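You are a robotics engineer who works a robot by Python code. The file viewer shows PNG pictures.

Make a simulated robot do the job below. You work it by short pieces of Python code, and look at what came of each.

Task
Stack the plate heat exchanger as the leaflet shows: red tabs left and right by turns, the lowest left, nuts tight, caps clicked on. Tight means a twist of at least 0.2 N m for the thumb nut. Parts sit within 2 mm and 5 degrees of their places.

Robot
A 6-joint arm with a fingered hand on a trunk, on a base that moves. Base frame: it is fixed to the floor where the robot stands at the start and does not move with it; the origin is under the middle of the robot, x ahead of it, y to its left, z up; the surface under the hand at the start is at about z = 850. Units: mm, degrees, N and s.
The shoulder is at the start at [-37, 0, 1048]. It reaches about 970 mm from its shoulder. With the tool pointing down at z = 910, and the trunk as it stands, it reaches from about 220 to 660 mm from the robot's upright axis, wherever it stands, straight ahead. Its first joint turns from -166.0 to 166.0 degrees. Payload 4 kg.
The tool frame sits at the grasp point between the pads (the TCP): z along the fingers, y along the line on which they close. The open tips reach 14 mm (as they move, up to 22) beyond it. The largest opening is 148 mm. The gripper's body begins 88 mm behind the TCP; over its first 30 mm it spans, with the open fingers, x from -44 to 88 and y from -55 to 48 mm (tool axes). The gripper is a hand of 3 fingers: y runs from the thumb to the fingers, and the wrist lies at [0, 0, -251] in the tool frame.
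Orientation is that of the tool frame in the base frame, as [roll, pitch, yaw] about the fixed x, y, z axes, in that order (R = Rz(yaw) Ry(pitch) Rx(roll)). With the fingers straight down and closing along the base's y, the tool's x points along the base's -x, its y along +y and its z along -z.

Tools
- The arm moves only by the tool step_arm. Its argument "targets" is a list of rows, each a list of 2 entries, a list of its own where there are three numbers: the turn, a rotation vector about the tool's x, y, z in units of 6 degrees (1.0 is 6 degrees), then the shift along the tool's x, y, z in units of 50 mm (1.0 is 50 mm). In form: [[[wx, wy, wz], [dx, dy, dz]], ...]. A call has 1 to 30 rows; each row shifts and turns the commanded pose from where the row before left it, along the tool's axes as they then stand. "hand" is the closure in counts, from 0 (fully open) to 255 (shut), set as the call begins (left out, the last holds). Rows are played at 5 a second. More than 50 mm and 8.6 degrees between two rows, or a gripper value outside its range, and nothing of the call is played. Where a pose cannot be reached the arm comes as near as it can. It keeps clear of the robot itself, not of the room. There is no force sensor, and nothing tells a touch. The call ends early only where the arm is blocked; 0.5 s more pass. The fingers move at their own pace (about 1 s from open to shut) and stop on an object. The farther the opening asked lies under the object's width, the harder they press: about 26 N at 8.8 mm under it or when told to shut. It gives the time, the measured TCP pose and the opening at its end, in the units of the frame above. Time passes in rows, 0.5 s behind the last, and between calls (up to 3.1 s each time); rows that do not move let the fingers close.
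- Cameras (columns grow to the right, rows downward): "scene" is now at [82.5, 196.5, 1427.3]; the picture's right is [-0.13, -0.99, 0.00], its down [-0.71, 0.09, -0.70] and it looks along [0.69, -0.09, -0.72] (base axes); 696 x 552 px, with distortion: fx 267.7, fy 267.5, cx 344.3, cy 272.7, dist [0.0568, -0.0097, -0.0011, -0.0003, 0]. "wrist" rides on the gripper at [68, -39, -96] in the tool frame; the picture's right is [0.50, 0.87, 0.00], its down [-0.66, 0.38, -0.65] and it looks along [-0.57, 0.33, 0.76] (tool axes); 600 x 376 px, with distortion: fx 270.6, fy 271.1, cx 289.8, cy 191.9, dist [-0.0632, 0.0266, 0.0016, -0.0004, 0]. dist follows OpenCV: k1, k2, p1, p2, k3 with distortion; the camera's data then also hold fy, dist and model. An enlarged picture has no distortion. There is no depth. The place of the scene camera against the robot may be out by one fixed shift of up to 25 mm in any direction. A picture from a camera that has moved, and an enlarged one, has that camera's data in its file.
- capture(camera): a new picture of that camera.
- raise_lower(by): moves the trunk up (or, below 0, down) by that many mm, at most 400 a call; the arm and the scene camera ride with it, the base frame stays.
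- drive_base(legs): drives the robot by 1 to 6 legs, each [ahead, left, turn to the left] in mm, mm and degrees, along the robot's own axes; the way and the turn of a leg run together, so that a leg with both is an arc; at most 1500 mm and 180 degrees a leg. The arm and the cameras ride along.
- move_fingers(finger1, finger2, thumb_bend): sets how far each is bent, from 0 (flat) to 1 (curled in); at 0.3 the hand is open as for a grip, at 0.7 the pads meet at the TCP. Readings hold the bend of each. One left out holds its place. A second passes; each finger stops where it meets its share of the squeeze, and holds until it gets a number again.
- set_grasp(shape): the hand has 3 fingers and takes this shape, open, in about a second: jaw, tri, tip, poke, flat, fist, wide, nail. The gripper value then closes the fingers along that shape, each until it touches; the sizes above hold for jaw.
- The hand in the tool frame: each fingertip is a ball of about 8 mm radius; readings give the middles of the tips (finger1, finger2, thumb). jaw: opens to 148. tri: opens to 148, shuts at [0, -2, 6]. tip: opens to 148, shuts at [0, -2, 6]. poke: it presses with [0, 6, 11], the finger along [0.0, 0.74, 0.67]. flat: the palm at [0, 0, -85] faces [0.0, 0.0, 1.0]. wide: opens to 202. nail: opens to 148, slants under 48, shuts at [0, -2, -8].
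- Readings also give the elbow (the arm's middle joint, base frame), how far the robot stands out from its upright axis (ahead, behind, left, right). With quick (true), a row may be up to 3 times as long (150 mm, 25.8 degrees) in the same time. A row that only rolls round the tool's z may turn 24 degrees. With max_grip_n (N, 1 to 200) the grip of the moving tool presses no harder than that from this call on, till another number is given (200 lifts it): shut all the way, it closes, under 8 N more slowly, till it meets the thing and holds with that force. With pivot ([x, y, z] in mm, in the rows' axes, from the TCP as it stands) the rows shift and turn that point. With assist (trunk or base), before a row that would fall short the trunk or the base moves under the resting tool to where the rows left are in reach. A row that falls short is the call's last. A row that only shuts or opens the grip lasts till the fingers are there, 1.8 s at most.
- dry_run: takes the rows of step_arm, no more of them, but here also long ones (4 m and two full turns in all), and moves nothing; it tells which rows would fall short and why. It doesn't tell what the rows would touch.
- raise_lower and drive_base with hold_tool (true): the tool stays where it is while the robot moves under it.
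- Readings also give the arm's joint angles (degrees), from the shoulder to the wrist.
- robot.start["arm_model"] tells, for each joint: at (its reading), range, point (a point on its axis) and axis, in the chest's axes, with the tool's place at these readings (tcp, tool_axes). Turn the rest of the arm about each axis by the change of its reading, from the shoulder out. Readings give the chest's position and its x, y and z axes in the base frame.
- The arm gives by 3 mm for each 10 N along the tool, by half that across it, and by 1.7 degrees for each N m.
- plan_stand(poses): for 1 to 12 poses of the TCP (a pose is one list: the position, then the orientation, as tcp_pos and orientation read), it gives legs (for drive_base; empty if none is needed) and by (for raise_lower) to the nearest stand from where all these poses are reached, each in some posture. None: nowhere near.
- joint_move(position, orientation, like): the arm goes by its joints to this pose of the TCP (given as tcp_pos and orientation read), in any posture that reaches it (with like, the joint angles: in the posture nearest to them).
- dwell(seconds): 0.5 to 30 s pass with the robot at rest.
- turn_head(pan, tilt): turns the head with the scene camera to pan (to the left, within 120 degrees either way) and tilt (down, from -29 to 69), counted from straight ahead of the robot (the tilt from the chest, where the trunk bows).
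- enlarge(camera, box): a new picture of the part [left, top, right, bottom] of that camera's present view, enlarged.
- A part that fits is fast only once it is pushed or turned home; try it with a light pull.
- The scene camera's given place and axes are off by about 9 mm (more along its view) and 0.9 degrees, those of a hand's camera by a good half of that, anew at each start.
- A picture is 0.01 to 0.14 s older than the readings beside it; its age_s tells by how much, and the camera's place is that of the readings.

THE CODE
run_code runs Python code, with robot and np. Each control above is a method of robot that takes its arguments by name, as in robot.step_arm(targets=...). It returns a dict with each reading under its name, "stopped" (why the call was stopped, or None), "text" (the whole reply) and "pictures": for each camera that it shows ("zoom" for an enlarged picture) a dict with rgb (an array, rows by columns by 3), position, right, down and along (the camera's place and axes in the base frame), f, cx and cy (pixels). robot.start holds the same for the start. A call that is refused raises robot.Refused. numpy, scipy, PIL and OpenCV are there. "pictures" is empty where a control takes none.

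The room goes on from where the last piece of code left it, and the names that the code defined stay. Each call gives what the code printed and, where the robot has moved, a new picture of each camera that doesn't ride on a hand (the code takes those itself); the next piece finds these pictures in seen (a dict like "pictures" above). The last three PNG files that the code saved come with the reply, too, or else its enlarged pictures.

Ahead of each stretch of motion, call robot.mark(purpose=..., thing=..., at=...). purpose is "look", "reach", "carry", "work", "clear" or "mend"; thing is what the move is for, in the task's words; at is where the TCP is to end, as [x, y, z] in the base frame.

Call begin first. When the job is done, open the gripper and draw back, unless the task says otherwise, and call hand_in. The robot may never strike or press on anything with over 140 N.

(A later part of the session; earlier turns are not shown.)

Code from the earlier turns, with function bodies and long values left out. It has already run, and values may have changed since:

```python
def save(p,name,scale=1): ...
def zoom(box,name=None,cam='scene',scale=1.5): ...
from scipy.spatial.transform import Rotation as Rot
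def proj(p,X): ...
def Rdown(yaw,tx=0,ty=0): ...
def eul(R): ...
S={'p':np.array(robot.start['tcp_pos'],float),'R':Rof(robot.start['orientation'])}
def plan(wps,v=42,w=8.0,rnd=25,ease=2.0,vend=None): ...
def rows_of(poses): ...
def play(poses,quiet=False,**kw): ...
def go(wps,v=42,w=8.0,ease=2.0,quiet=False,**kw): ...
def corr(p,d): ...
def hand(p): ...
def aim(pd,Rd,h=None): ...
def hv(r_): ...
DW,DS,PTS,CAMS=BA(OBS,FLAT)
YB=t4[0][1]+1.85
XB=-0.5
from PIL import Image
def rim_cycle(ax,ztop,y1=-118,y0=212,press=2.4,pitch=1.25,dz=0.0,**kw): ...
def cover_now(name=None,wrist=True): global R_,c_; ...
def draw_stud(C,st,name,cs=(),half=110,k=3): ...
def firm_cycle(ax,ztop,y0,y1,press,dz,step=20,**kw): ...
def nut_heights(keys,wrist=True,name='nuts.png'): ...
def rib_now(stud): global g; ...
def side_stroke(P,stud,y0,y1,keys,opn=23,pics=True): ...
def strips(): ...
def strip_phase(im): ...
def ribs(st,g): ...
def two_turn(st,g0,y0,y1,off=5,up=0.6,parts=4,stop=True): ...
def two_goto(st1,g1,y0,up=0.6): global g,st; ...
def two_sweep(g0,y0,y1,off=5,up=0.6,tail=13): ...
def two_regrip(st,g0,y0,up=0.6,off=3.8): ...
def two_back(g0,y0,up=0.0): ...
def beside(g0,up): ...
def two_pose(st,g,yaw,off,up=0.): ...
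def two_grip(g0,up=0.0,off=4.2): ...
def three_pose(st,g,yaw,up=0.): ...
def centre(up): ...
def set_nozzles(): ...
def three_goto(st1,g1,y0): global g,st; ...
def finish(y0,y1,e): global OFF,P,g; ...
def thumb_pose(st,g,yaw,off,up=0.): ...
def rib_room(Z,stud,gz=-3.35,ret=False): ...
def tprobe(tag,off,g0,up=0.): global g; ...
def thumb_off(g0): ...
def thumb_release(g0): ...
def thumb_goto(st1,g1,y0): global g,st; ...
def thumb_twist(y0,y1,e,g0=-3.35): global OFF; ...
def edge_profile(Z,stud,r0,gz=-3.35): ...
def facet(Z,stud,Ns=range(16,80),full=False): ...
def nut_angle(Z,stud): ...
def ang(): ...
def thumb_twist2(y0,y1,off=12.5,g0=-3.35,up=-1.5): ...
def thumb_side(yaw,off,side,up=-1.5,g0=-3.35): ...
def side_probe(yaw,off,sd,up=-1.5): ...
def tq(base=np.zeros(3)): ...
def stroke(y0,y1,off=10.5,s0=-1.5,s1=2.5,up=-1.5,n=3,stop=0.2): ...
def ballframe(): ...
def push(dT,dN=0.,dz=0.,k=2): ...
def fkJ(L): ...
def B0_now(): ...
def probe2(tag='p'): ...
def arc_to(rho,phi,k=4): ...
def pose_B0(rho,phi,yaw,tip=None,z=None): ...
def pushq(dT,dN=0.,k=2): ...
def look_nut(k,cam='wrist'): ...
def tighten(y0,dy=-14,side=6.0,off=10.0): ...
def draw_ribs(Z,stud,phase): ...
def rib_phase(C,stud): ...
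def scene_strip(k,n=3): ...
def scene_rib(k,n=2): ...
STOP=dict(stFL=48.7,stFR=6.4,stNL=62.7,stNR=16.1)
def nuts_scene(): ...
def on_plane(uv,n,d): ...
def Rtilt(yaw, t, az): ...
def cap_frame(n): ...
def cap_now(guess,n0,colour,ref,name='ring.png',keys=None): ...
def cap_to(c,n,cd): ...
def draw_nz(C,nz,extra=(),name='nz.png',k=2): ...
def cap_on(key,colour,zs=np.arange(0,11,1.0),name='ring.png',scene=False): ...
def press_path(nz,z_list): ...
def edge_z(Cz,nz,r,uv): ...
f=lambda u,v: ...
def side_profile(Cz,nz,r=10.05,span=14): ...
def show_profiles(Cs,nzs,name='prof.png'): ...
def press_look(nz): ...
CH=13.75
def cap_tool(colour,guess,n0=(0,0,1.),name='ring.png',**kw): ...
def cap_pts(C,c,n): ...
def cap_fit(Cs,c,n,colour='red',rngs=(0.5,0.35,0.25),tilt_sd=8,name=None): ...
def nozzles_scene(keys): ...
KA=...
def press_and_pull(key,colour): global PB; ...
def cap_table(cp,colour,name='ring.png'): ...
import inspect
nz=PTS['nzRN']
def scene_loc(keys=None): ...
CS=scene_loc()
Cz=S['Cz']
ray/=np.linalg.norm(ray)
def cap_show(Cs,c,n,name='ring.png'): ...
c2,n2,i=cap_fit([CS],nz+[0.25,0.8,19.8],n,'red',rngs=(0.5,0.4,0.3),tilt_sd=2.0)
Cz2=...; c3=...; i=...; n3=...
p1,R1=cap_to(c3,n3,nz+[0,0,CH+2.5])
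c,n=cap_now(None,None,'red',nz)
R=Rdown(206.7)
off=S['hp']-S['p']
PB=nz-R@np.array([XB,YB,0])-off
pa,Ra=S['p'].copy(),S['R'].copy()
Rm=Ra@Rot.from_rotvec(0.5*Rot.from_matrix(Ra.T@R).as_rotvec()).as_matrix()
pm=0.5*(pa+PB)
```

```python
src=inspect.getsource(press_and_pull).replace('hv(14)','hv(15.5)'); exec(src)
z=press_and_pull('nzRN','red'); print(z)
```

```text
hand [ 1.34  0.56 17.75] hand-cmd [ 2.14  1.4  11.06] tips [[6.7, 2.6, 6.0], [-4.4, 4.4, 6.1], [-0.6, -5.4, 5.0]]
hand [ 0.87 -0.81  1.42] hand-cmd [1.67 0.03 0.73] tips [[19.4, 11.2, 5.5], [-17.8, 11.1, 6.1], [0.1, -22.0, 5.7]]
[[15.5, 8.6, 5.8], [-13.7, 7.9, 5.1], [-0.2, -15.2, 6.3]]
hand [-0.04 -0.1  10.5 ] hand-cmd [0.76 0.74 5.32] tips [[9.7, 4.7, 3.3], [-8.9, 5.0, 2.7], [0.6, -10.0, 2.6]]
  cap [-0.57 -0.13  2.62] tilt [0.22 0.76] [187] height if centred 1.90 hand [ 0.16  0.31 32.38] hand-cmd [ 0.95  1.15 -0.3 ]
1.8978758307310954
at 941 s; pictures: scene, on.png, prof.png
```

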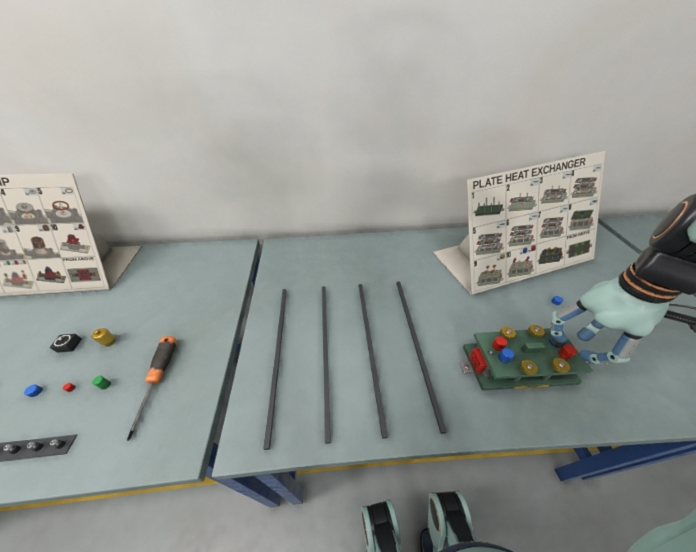

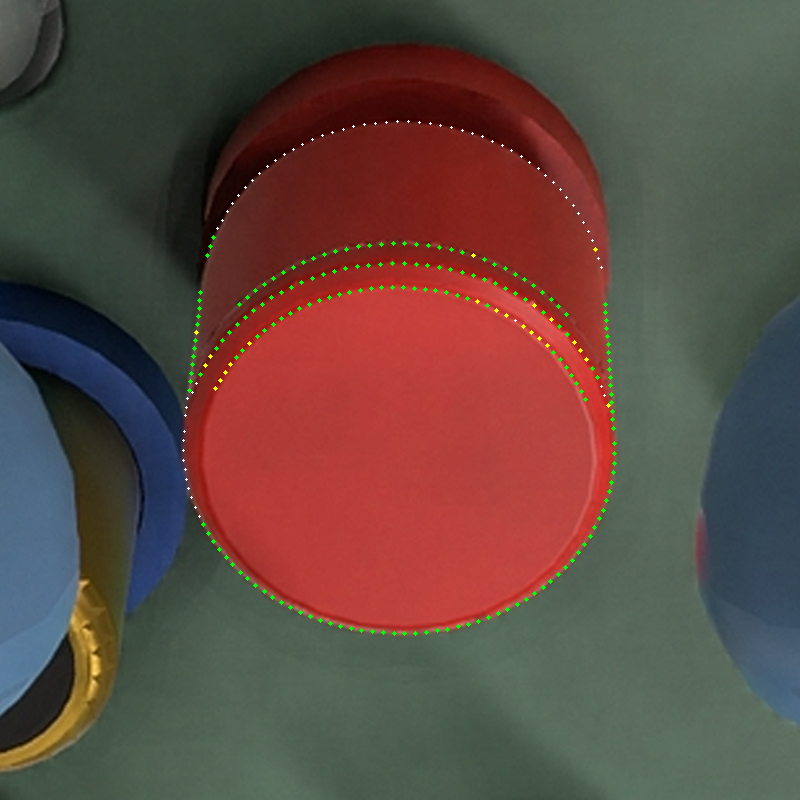

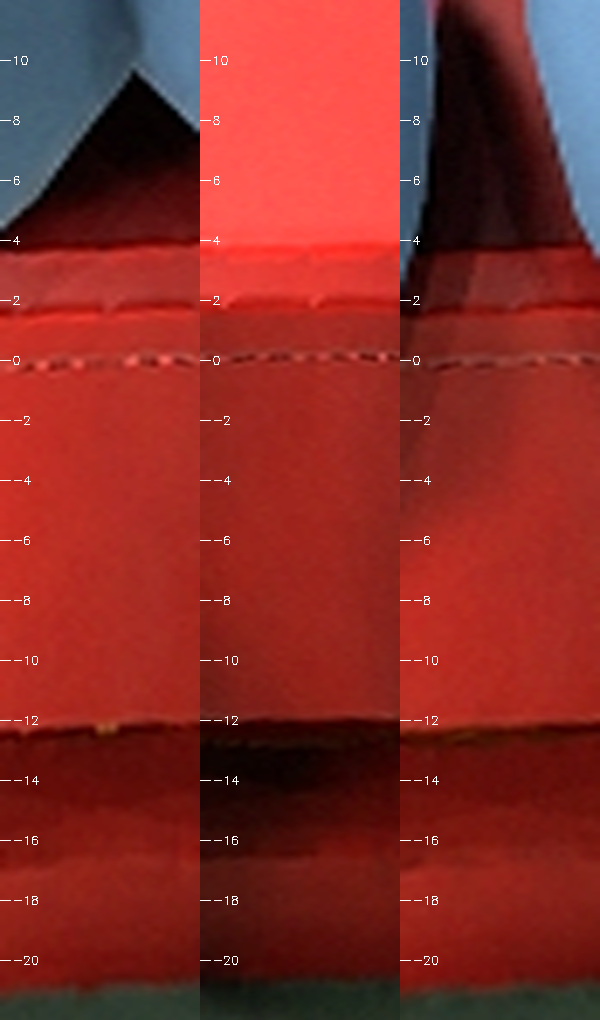

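```python
cs=corr(robot.capture(camera='scene')['pictures']['scene'],DS); cp=PTS['capB1']; u=proj(cs,cp-[0,0,5]); print(u)
Zs=zoom([u[0]-58,u[1]-46,u[0]+58,u[1]+46],cam='scene'); Cs=corr(Zs,DS)
best=None
for dx in(0,-1.5,1.5,-3,3):
    for dy in(0,-1.5,1.5,-3,3):
        a=cap_fit([Cs],np.r_[cp[:2]+[dx,dy],863.8],np.array([0,0,1.]),'blue',rngs=(0.8,0.5),tilt_sd=0.2)
        if best is None or a[2]['n'][0]>best[2]['n'][0]: best=a
cb=best[0]; r_=cb-Cs['position']; cb=Cs['position']+r_*(863.2-Cs['position'][2])/r_[2]; print(best[0],cb,best[2])
save(Zs,'z.png') if False else Image.fromarray(Zs['rgb']).save('z.png')
Rg=Rdown(146.7); pgh=np.r_[cp[:2],863.2+2.2+20]
p0=S['p'].copy()
wps=[(p0+[10,-10,10],Rdown(200)),(np.r_[470,-15,968],Rdown(170)),(pgh+[-6,6,35],Rg),(pgh,Rg,25)]
P=plan(wps,42,8.0,ease=1.5); print(len(P)); print(robot.dry_run(targets=rows_of(P))['text'])
try: print(nuts_scene())
except Exception as e: print(e)
```

```text
[551.39 299.42]
[557.13 -82.24 862.17] [556.45 -81.14 863.2 ] {'n': [140], 'by': {0: (62, -0.0), 1: (51, 0.01), 2: (30, -0.03)}}
11
every row is in reach
fingertips at the last pose, as now bent (base frame): [[546.0, -59.0, 880.0], [579.0, -81.0, 880.0], [543.0, -99.0, 880.0]]
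  stFL back by -0.3 (amp 0.108 clear 1.00 inl 104)
  stFR back by -0.4 (amp 0.095 clear 1.00 inl 103)
  stNL back by -1.5 (amp 0.079 clear 1.00 inl 93)
  stNR back by 1.7 (amp 0.080 clear 1.00 inl 91)
None
at 941 s; pictures: scene, z.png
```

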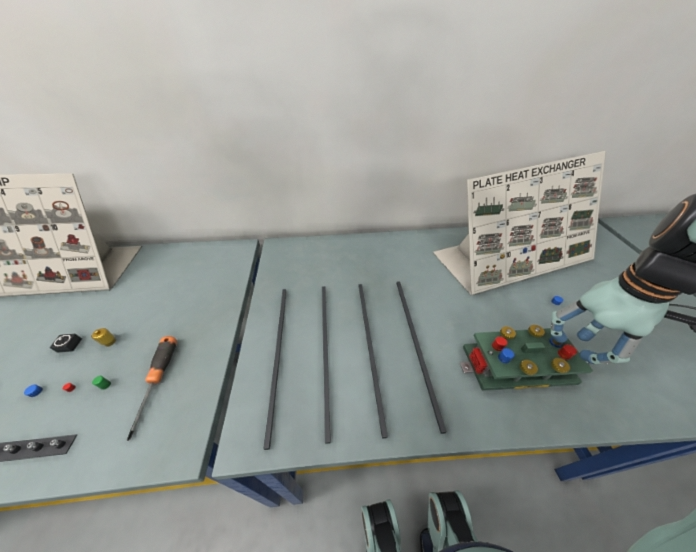

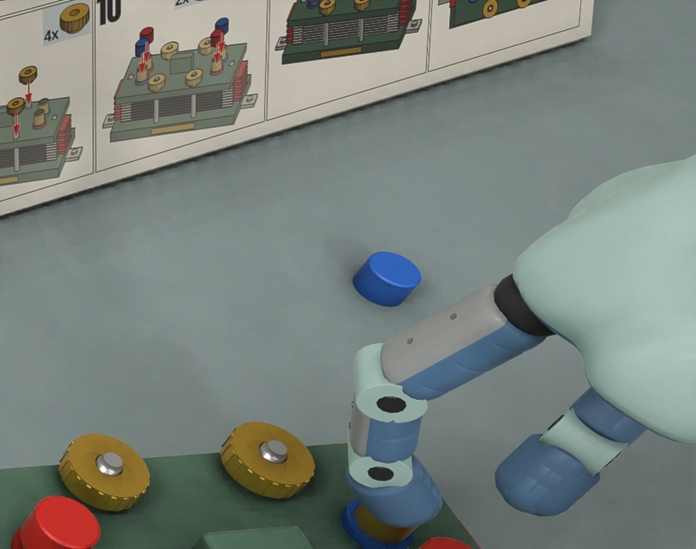

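```python
cp=np.array([556.3,-81.2,863.2]); off=S['hp']-S['p']
pgh=cp+[0,0,22.2]-Rg@np.array([XB,YB,0])-off
robot.mark(purpose='reach',thing='blue cap',at=[float(v) for v in cp+[0,0,2]])
wps=[(p0+[14,-12,5],Rdown(201)),(np.r_[475,-15,962],Rdown(170)),(pgh+[-6,6,30],Rg),(pgh,Rg,25)]
go(wps,ease=1.5,hand=hv(22.5))
Z,c1=cap_table(cp,'blue')
```

```text
time_s: 943.6 | tcp_pos: [555.2, -80.8, 887.0] | orientation: [179.6, 0.2, 146.7] | gripper_width: 29.1 | bend: [0.62, 0.62, 0.62] | fingertips: [[19.2, 11.4, 5.6], [-19.9, 11.5, 6.3], [0.3, -22.8, 5.4]] | joint angles: [41.7, 41.7, 0.0, 67.8, 8.1, 63.0, -101.8] | robot x, y, heading: [110.1, 329.8, -0.3] | stopped: None
   err [0.45 1.55 1.3 ] [-0.4 -0.2 -0. ]
  cap [556.45 -80.64 862.31] [ 0.19 -0.04] [198] in tool [-0.73  0.47 24.2 ]
at 944 s; pictures: scene, ring.png
```

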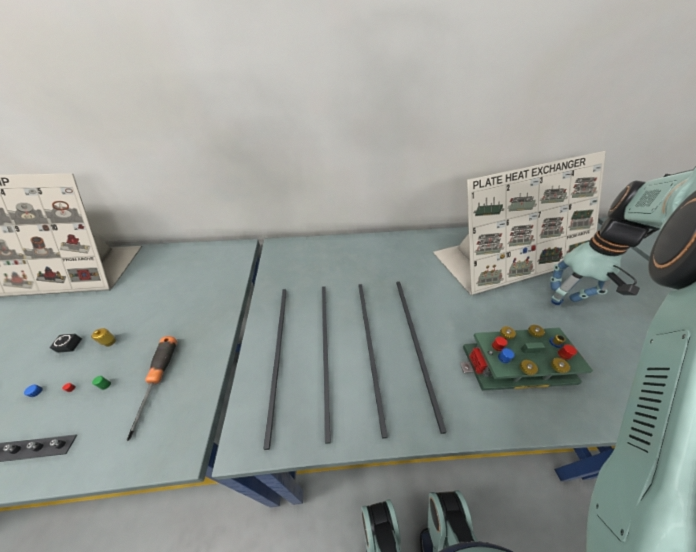

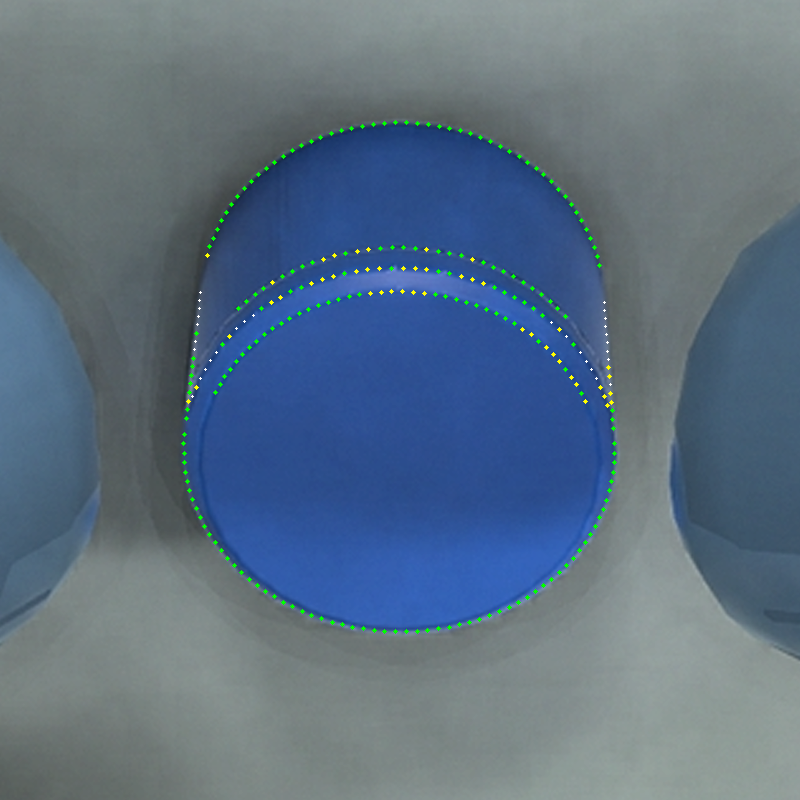

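```python
pg,Rq=aim(c1-Rg@np.array([XB,YB,2.2]),Rg,hand(Z)); print(pg,eul(Rq))
go([(pg+[0,0,12],Rq,12),(pg,Rq,9)],ease=1.0)
play([(pg,Rq)]*2,hand=255,max_grip_n=15)
t=S['tips']; A=2*(t[1:,:2]-t[0,:2]); cc=np.linalg.solve(A,(t[1:,:2]**2).sum(1)-(t[0,:2]**2).sum()); print(cc)
_=cap_tool('blue',[(cc[0]+dx,cc[1]+dy,z) for dx,dy in((0,0),(-0.6,1),(0.6,-1)) for z in (-2,-0.5,1,2.5)])
```

```text
[555.16 -82.23 863.71] [-179.58   -0.1   146.61]
time_s: 944.7 | tcp_pos: [555.7, -79.9, 864.8] | orientation: [-179.8, 0.0, 146.5] | gripper_width: 29.3 | bend: [0.62, 0.62, 0.62] | fingertips: [[19.2, 11.4, 5.6], [-18.6, 11.0, 6.3], [0.3, -22.8, 5.4]] | joint angles: [41.2, 43.3, 0.0, 68.5, 7.6, 60.6, -101.2] | robot x, y, heading: [110.1, 329.8, -0.3] | stopped: None
   err [0.54 2.33 1.09] [-0.22 -0.1   0.11]
time_s: 945.6 | tcp_pos: [556.2, -81.5, 864.8] | orientation: [-179.8, 0.1, 146.5] | gripper_width: 14.6 | bend: [0.65, 0.65, 0.66] | fingertips: [[15.6, 8.6, 6.0], [-14.0, 7.7, 6.1], [0.0, -15.8, 7.8]] | joint angles: [41.2, 43.2, 0.0, 68.5, 7.5, 60.6, -101.1] | robot x, y, heading: [110.1, 329.8, -0.3] | stopped: None
   err [1.04 0.73 1.09] [-0.22 -0.2   0.11]
[1.03 0.73]
  cap [555.13 -80.26 864.95] tilt [-0.21  0.31] in tool [-0.    1.16  2.14] [141] tips [[15.6, 8.6, 6.0], [-14.0, 7.7, 6.1], [0.0, -15.8, 7.8]]
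at 946 s; pictures: scene, ring.png
```

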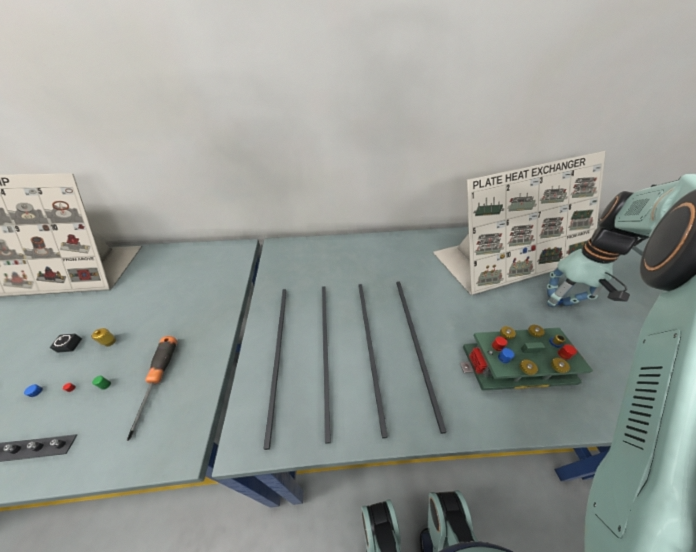

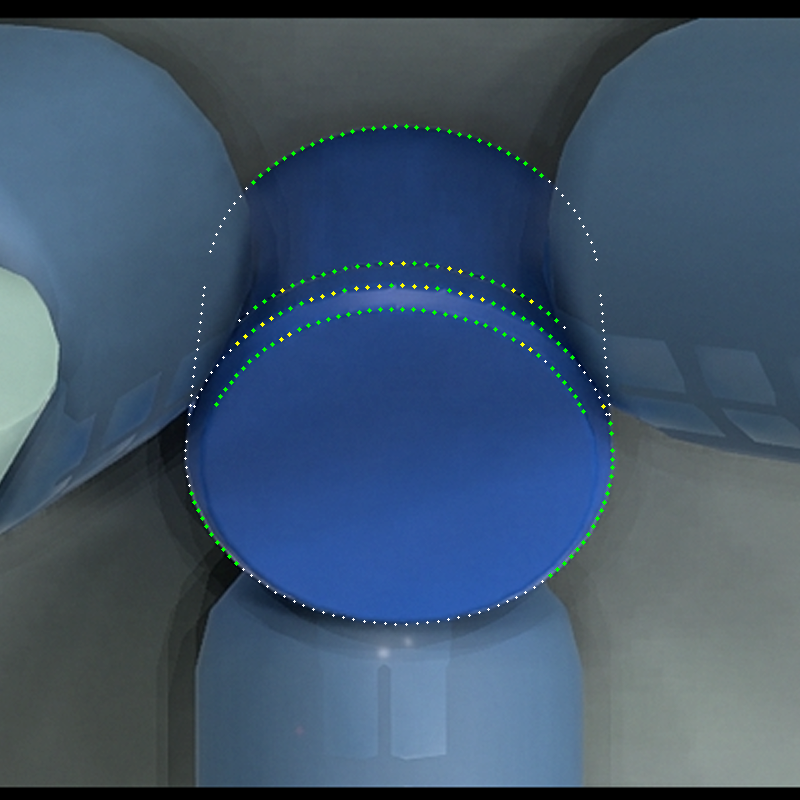

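```python
_=cap_tool('blue',[(x,y,z) for x,y in((0,1.2),(-1,2),(-1,3.5),(0.5,0)) for z in (-1,0.5,2.1)])
nozzles_scene(['nzRF'])
nz=PTS['nzRF']; R=Rdown(146.7); off=np.array([0.6,0.8,0.])
ph=nz+[0,0,CH+5]-R@S['ct']-off; p0=S['p'].copy()
wps=[(p0+[0,0,22],R,18),(np.r_[p0[:2]+[-25,25],940],R),(np.r_[480,-6,970],R),(np.r_[ph[:2]+[10,-10],971],R),(ph+[0,0,13],R,20),(ph,R,10)]
P=plan(wps,42,8.0,ease=1.5); print(len(P),ph); print(robot.dry_run(targets=rows_of(P))['text']); print(np.array([a[0] for a in P]).round(0))
```

```text
cap [555.14 -80.26 864.94] tilt [-0.22  0.32] in tool [-0.01  1.16  2.15] [145] tips [[15.6, 8.6, 6.0], [-14.0, 7.7, 6.1], [0.0, -15.8, 7.8]]
  loc [0.89 0.2  0.53 0.01 0.01 0.06] {'stFL': 0.2, 'stFR': 10.6, 'stNL': 0.2, 'stNR': 0.0, 'pinL': 0.4, 'pinR': 9.4}
nzRF [-0.06  0.06  0.  ] 0.9312692046577603
10 [416.01  54.76 953.05]
every row is in reach
fingertips at the last pose, as now bent (base frame): [[409.0, 72.0, 948.0], [432.0, 55.0, 948.0], [407.0, 43.0, 947.0]]
[[555. -82. 870.]
 [552. -79. 890.]
 [539. -66. 921.]
 [517. -44. 947.]
 [491. -17. 963.]
 [462.  11. 970.]
 [434.  38. 970.]
 [418.  53. 965.]
 [416.  55. 956.]
 [416.  55. 953.]]
at 946 s; pictures: scene, ring.png
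```

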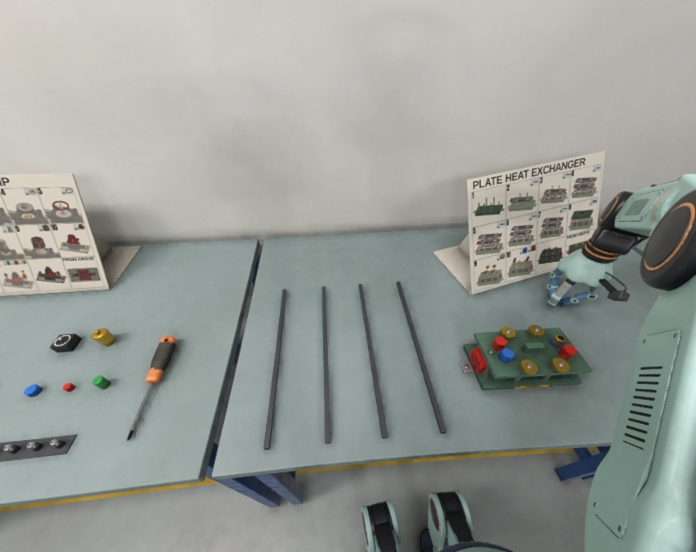

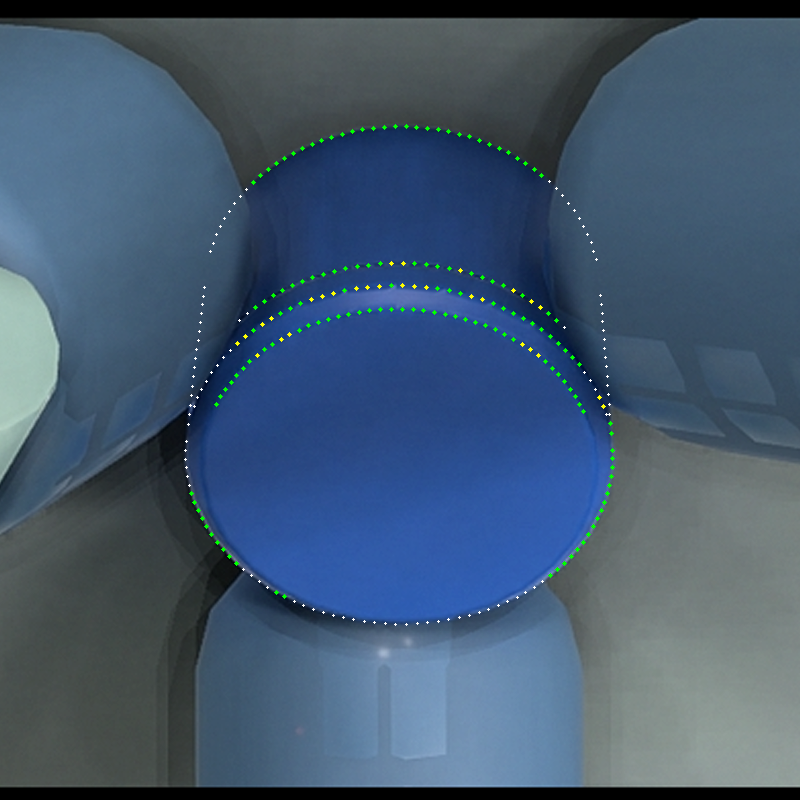

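```python
robot.mark(purpose='carry',thing='blue cap',at=[float(v) for v in nz+[0,0,CH-2]-R@S['ct']])
go(wps,ease=1.5)
t=S['tips']; A=2*(t[1:,:2]-t[0,:2]); cc=np.linalg.solve(A,(t[1:,:2]**2).sum(1)-(t[0,:2]**2).sum()); print(cc)
c,n=cap_now(None,None,'blue',nz)
```

```text
time_s: 948.0 | tcp_pos: [417.8, 56.3, 952.7] | orientation: [179.8, 0.0, 146.4] | gripper_width: 17.7 | bend: [0.66, 0.68, 0.65] | fingertips: [[14.3, 9.0, 4.9], [-12.4, 6.8, 3.5], [0.2, -15.4, 4.3]] | joint angles: [41.1, 9.5, 0.0, 111.8, 9.0, 51.3, -103.0] | robot x, y, heading: [110.1, 329.8, -0.3] | stopped: None
   err [ 1.79  1.54 -0.35] [-0.2 -0.   0.3]
[1.6  0.07]
  top [-1.24  0.94 20.82] tilt [-2.78 -0.01] bottom [-0.57  0.94  7.09] [105] in tool [1.34 0.89 0.44]
  top [-1.18  0.94 20.74] tilt [-2.77 -0.07] bottom [-0.52  0.95  7.01] [103, 3] in tool [1.29 0.92 0.52]
  hand axis [-0.16 -0.59] hand-cmd [0.62 1.22 0.35]
at 948 s; pictures: scene, ring.png
```

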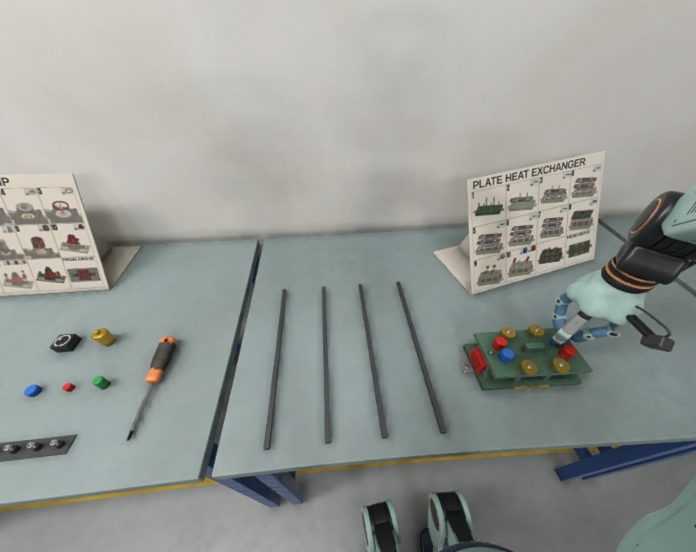

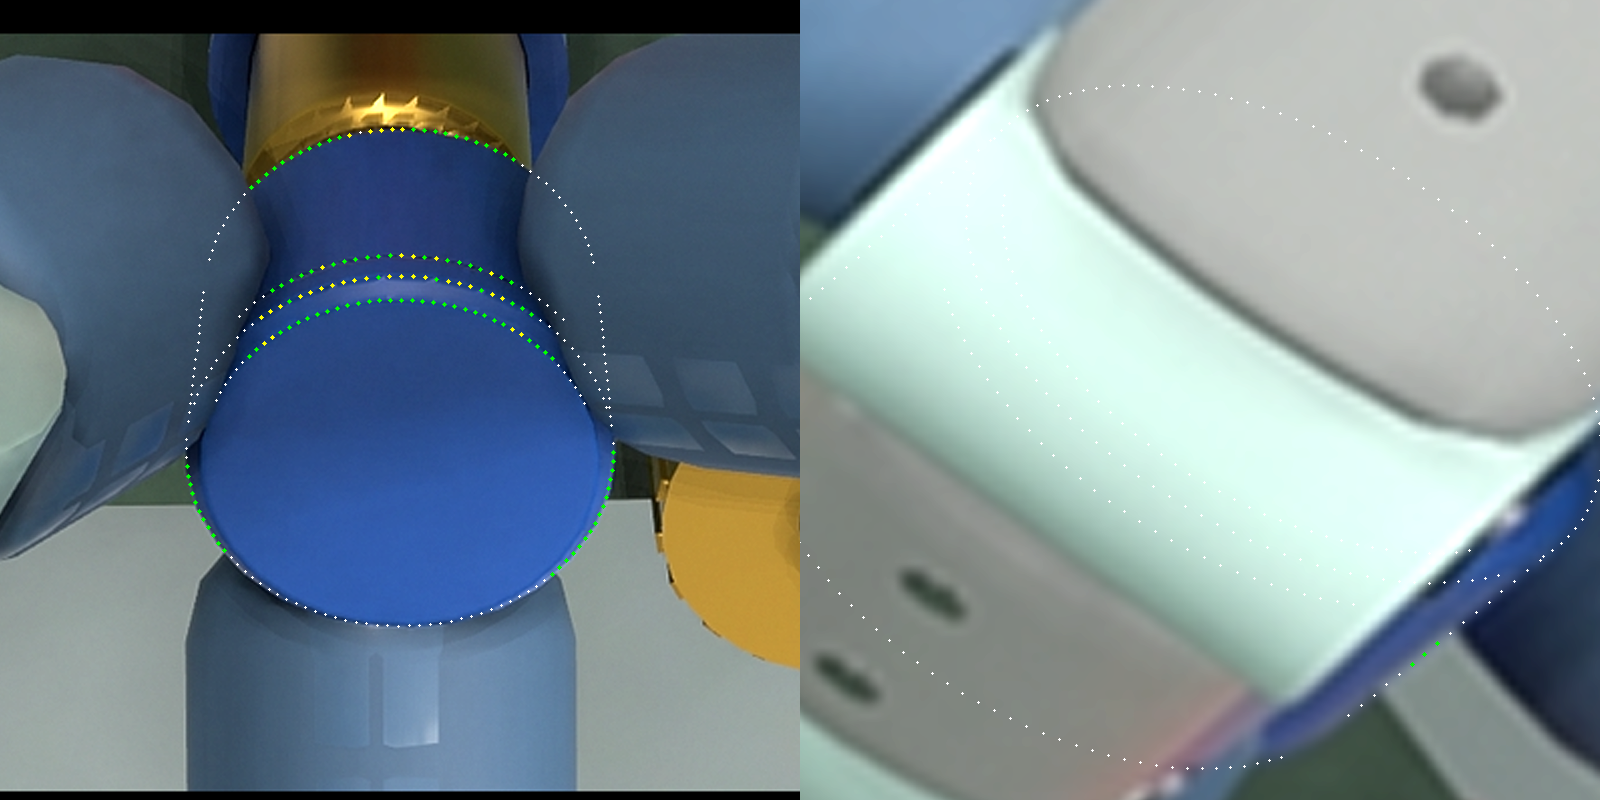

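```python
p1,R1=cap_to(c,n,nz+[0,0,CH+2.5]); print(p1-S['p'],eul(R1))
play([(p1+[0,0,1.8],R1),(p1,R1),(p1+[0,0,-1.8],R1),(p1+[0,0,-3.6],R1),(p1+[0,0,-5.4],R1)])
c,n=cap_now(None,None,'blue',nz)
```

```text
[ 1.21 -0.94 -4.52] [-178.42   -2.28  146.67]
time_s: 949.3 | tcp_pos: [418.4, 55.9, 943.0] | orientation: [-178.7, -2.2, 146.5] | gripper_width: 17.6 | bend: [0.66, 0.68, 0.65] | fingertips: [[15.1, 7.4, 5.6], [-9.8, 7.6, 5.1], [0.2, -15.4, 4.3]] | joint angles: [39.9, 11.5, 0.0, 110.5, 6.4, 52.3, -100.2] | robot x, y, heading: [110.1, 329.8, -0.3] | stopped: None
   err [ 1.19  2.08 -0.13] [-0.29 -0.08  0.17]
  top [ 0.63  0.29 12.22] tilt [1.05 0.15] bottom [ 0.38  0.26 -1.53] [111] in tool [ 1.38  0.93 -0.1 ]
  top [ 0.65  0.29 12.19] tilt [1.05 0.03] bottom [ 0.4   0.28 -1.56] [106, 8] in tool [ 1.36  0.93 -0.07]
  hand axis [ 2.48 -0.34] hand-cmd [1.29 1.46 1.11]
at 949 s; pictures: scene, ring.png
```

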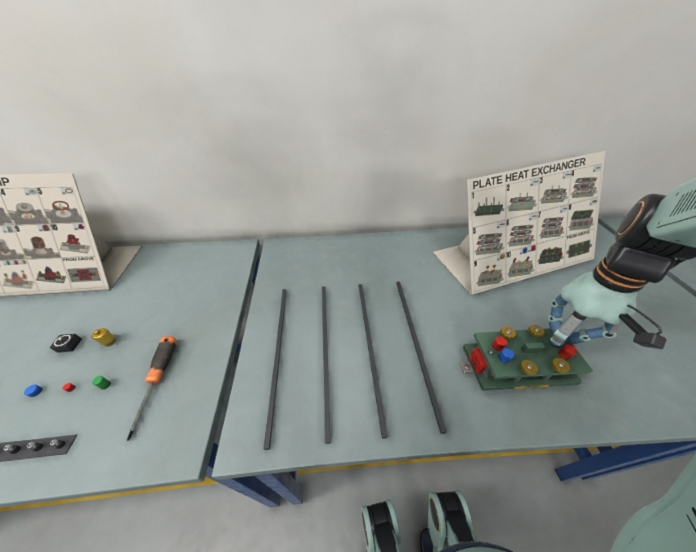

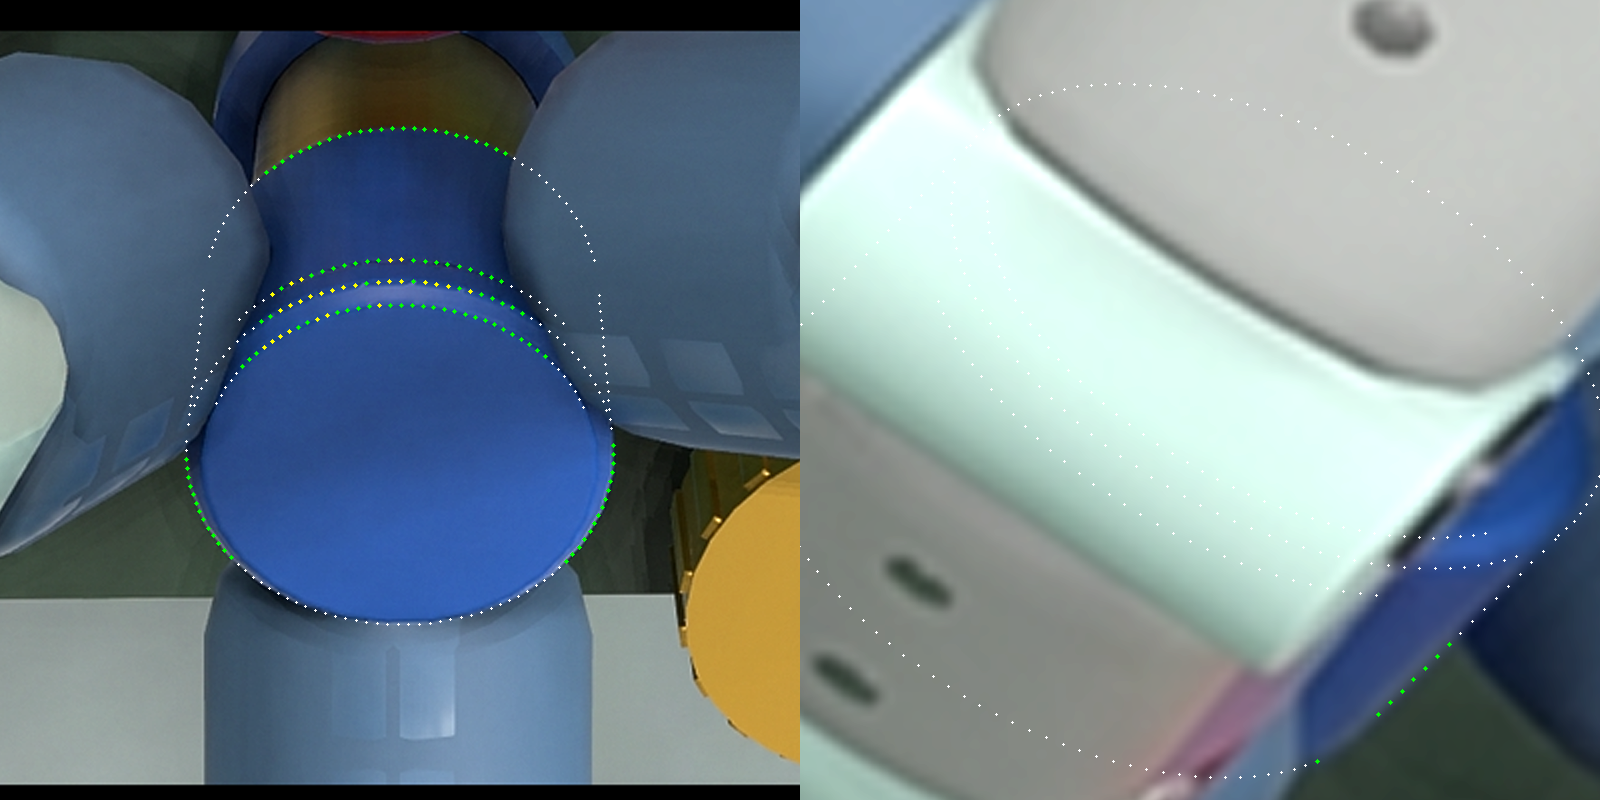

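```python
p1,R1=cap_to(c,n,nz+[0,0,CH-1.6]); print(p1-S['p'],eul(R1))
play([(p1,R1),(p1+[0,0,-1.0],R1),(p1+[0,0,-2.0],R1)])
c,n=cap_now(None,None,'blue',nz)
```

```text
[-0.65 -0.29 -0.03] [-179.02   -1.42  146.69]
time_s: 950.4 | tcp_pos: [417.1, 56.3, 941.6] | orientation: [-179.3, -1.3, 146.5] | gripper_width: 16.7 | bend: [0.66, 0.67, 0.66] | fingertips: [[14.2, 7.3, 5.2], [-12.4, 7.9, 6.0], [0.2, -15.4, 4.3]] | joint angles: [40.3, 11.2, 0.0, 111.5, 7.3, 50.8, -101.3] | robot x, y, heading: [110.1, 329.7, -0.3] | stopped: None
   err [0.53 2.76 0.5 ] [-0.28 -0.12  0.19]
  top [-0.4  -0.44  9.21] tilt [ 0.29 -1.43] bottom [-0.47 -0.09 -4.54] [106] in tool [0.72 0.77 0.03]
  top [-0.33 -0.44  9.11] tilt [ 0.3  -1.41] bottom [-0.41 -0.1  -4.63] [106, 6] in tool [0.66 0.81 0.12]
  hand axis [ 1.49 -0.25] hand-cmd [0.46 1.51 0.28]
at 950 s; pictures: scene, ring.png
```

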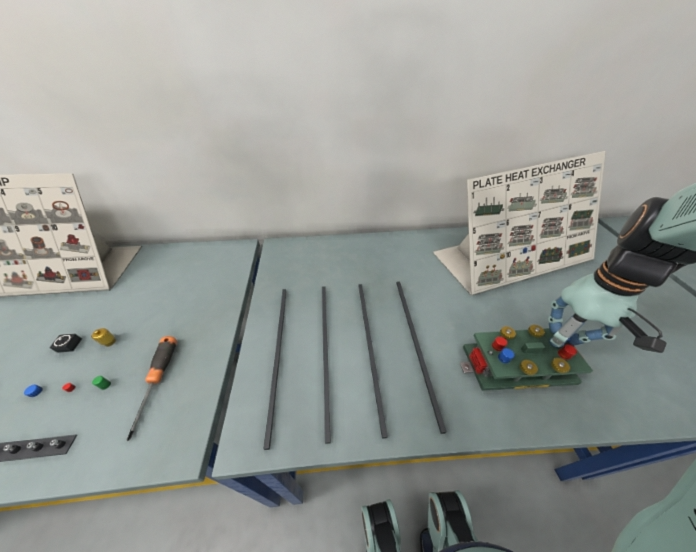

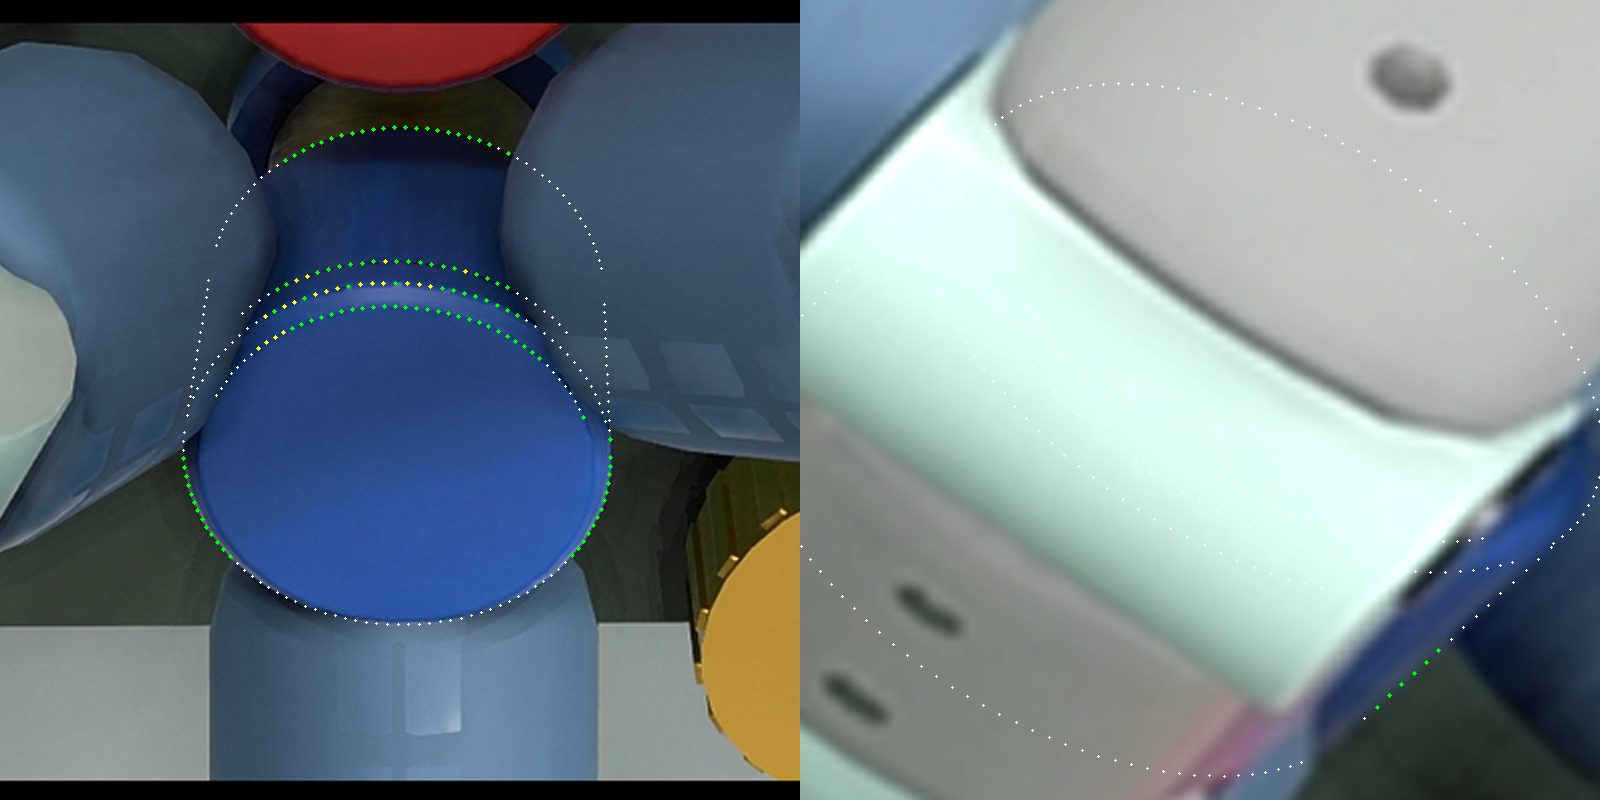

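```python
R=Rdown(146.7)
off=S['hp']-S['p']; PB=nz-R@np.array([XB,YB,0])-off; print(PB+[0,0,24]-S['p'])
pa,Ra=S['p'].copy(),S['R'].copy()
robot.mark(purpose='reach',thing='blue cap',at=[float(v) for v in nz+[0,0,24]])
Rm=Ra@Rot.from_rotvec(0.5*Rot.from_matrix(Ra.T@R).as_rotvec()).as_matrix()
pm=0.5*(pa+PB); pm[2]=pa[2]+4
play([(pa,Ra),(pa,Ra),(pm,Rm),(PB+[0,0,20],R),(PB+[0,0,24.5],R)],hand=hv(22.5),max_grip_n=200)
KA.remove('nzRF')
z=cap_on('nzRF','blue')
```

```text
[-0.37  1.48 14.77]
time_s: 952.4 | tcp_pos: [417.1, 57.8, 955.3] | orientation: [179.7, 0.1, 146.3] | gripper_width: 29.7 | bend: [0.62, 0.62, 0.62] | fingertips: [[20.0, 10.9, 5.6], [-19.2, 11.5, 5.5], [0.2, -22.8, 5.9]] | joint angles: [41.2, 9.0, 0.0, 111.8, 8.9, 51.7, -102.9] | robot x, y, heading: [110.1, 329.8, -0.3] | stopped: None
   err [ 0.91  2.78 -1.08] [-0.3 -0.1  0.4]
  cap [-0.02  0.14  3.25] tilt [ 0.12 -0.1 ] [166] height if centred 3.20 hand [-0.31 -0.32 24.45] hand-cmd [0.15 1.19 0.22]
at 952 s; pictures: scene, ring.png
```

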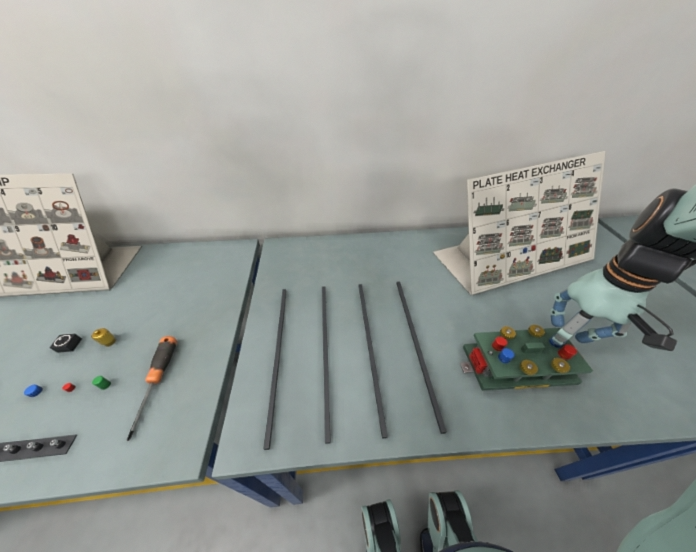

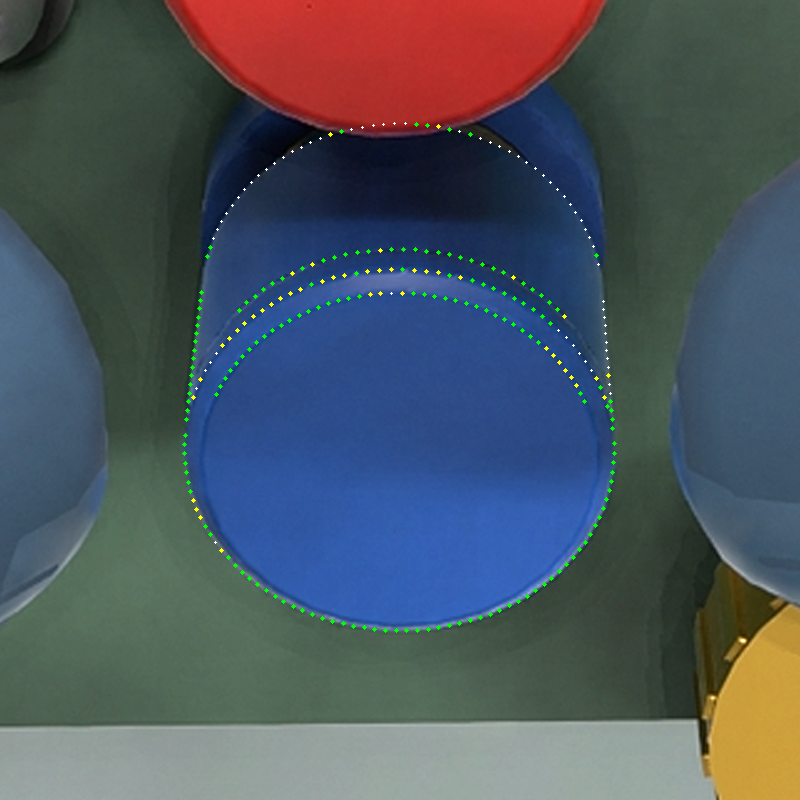

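```python
z=press_and_pull('nzRF','blue'); print(z)
```

```text
hand [-0.52  0.55 17.16] hand-cmd [-0.37  1.74 11.39] tips [[4.7, 2.2, 4.8], [-6.2, 3.5, 5.3], [0.4, -6.9, 5.2]]
hand [ 0.82 -0.06  0.77] hand-cmd [0.97 1.13 0.99] tips [[19.9, 11.0, 6.2], [-18.5, 10.9, 6.4], [-0.1, -22.2, 6.5]]
[[14.2, 8.1, 5.3], [-13.4, 8.7, 5.3], [-0.2, -16.8, 6.2]]
hand [0.34 1.   9.69] hand-cmd [0.48 2.19 5.41] tips [[5.4, 3.2, 1.4], [-7.8, 3.6, -0.5], [0.0, -8.8, 2.1]]
  cap [-0.2   0.11  2.23] tilt [-0.   -0.09] [184] height if centred 1.89 hand [ 0.07  0.18 31.06] hand-cmd [ 0.22  1.38 -0.71]
1.88939728854632
at 961 s; pictures: scene, on.png, prof.png
```

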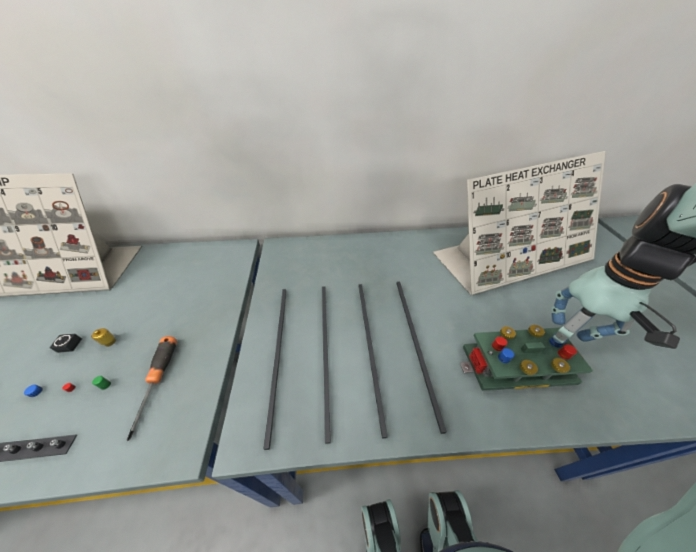

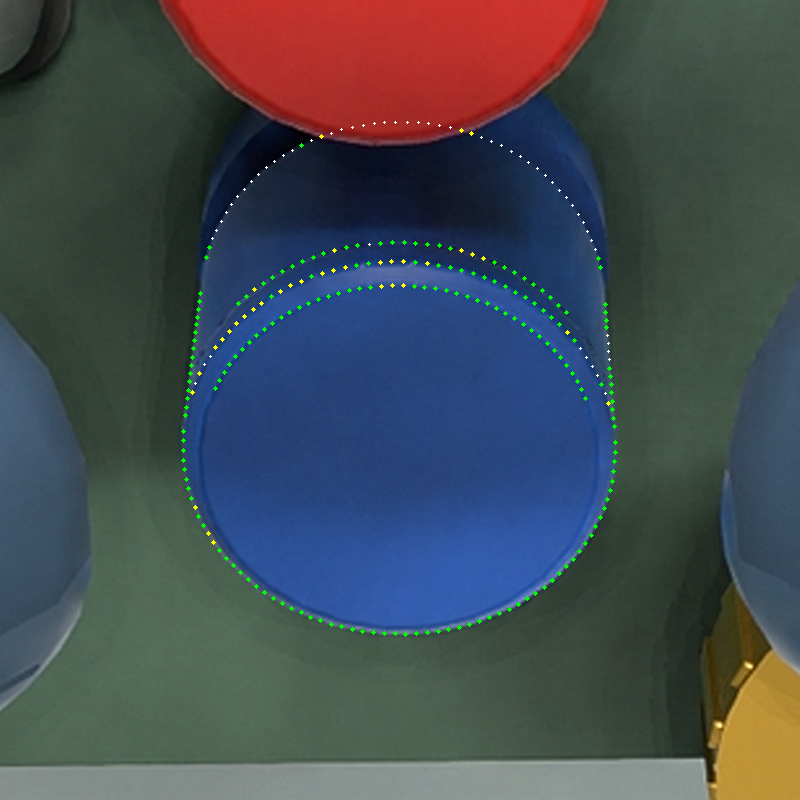

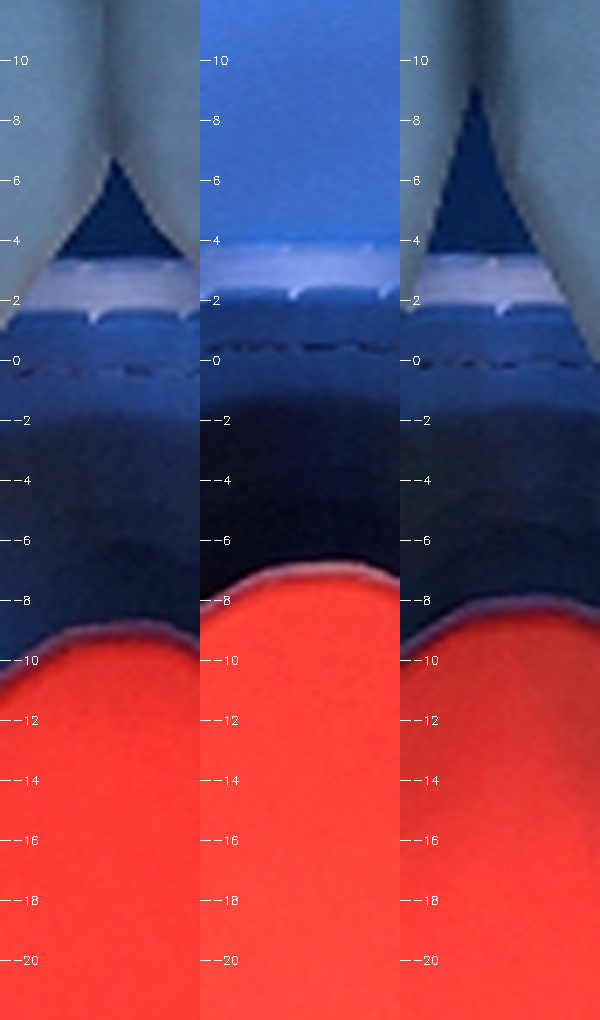

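```python
nuts_scene()
nuts_scene()
print(STOP)
```

```text
stFL back by -0.3 (amp 0.108 clear 1.00 inl 107)
  stFR back by -0.6 (amp 0.095 clear 1.00 inl 110)
  stNL back by -0.4 (amp 0.076 clear 1.00 inl 98)
  stNR back by 1.3 (amp 0.080 clear 1.00 inl 100)
  stFL back by -0.3 (amp 0.108 clear 1.00 inl 107)
  stFR back by -0.6 (amp 0.095 clear 1.00 inl 111)
  stNL back by -0.4 (amp 0.076 clear 1.00 inl 101)
  stNR back by 1.2 (amp 0.080 clear 1.00 inl 99)
{'stFL': 48.7, 'stFR': 6.4, 'stNL': 62.7, 'stNR': 16.1}
at 961 s; pictures: 9849_zoom.png, 9851_zoom.png, 9852_zoom.png
```

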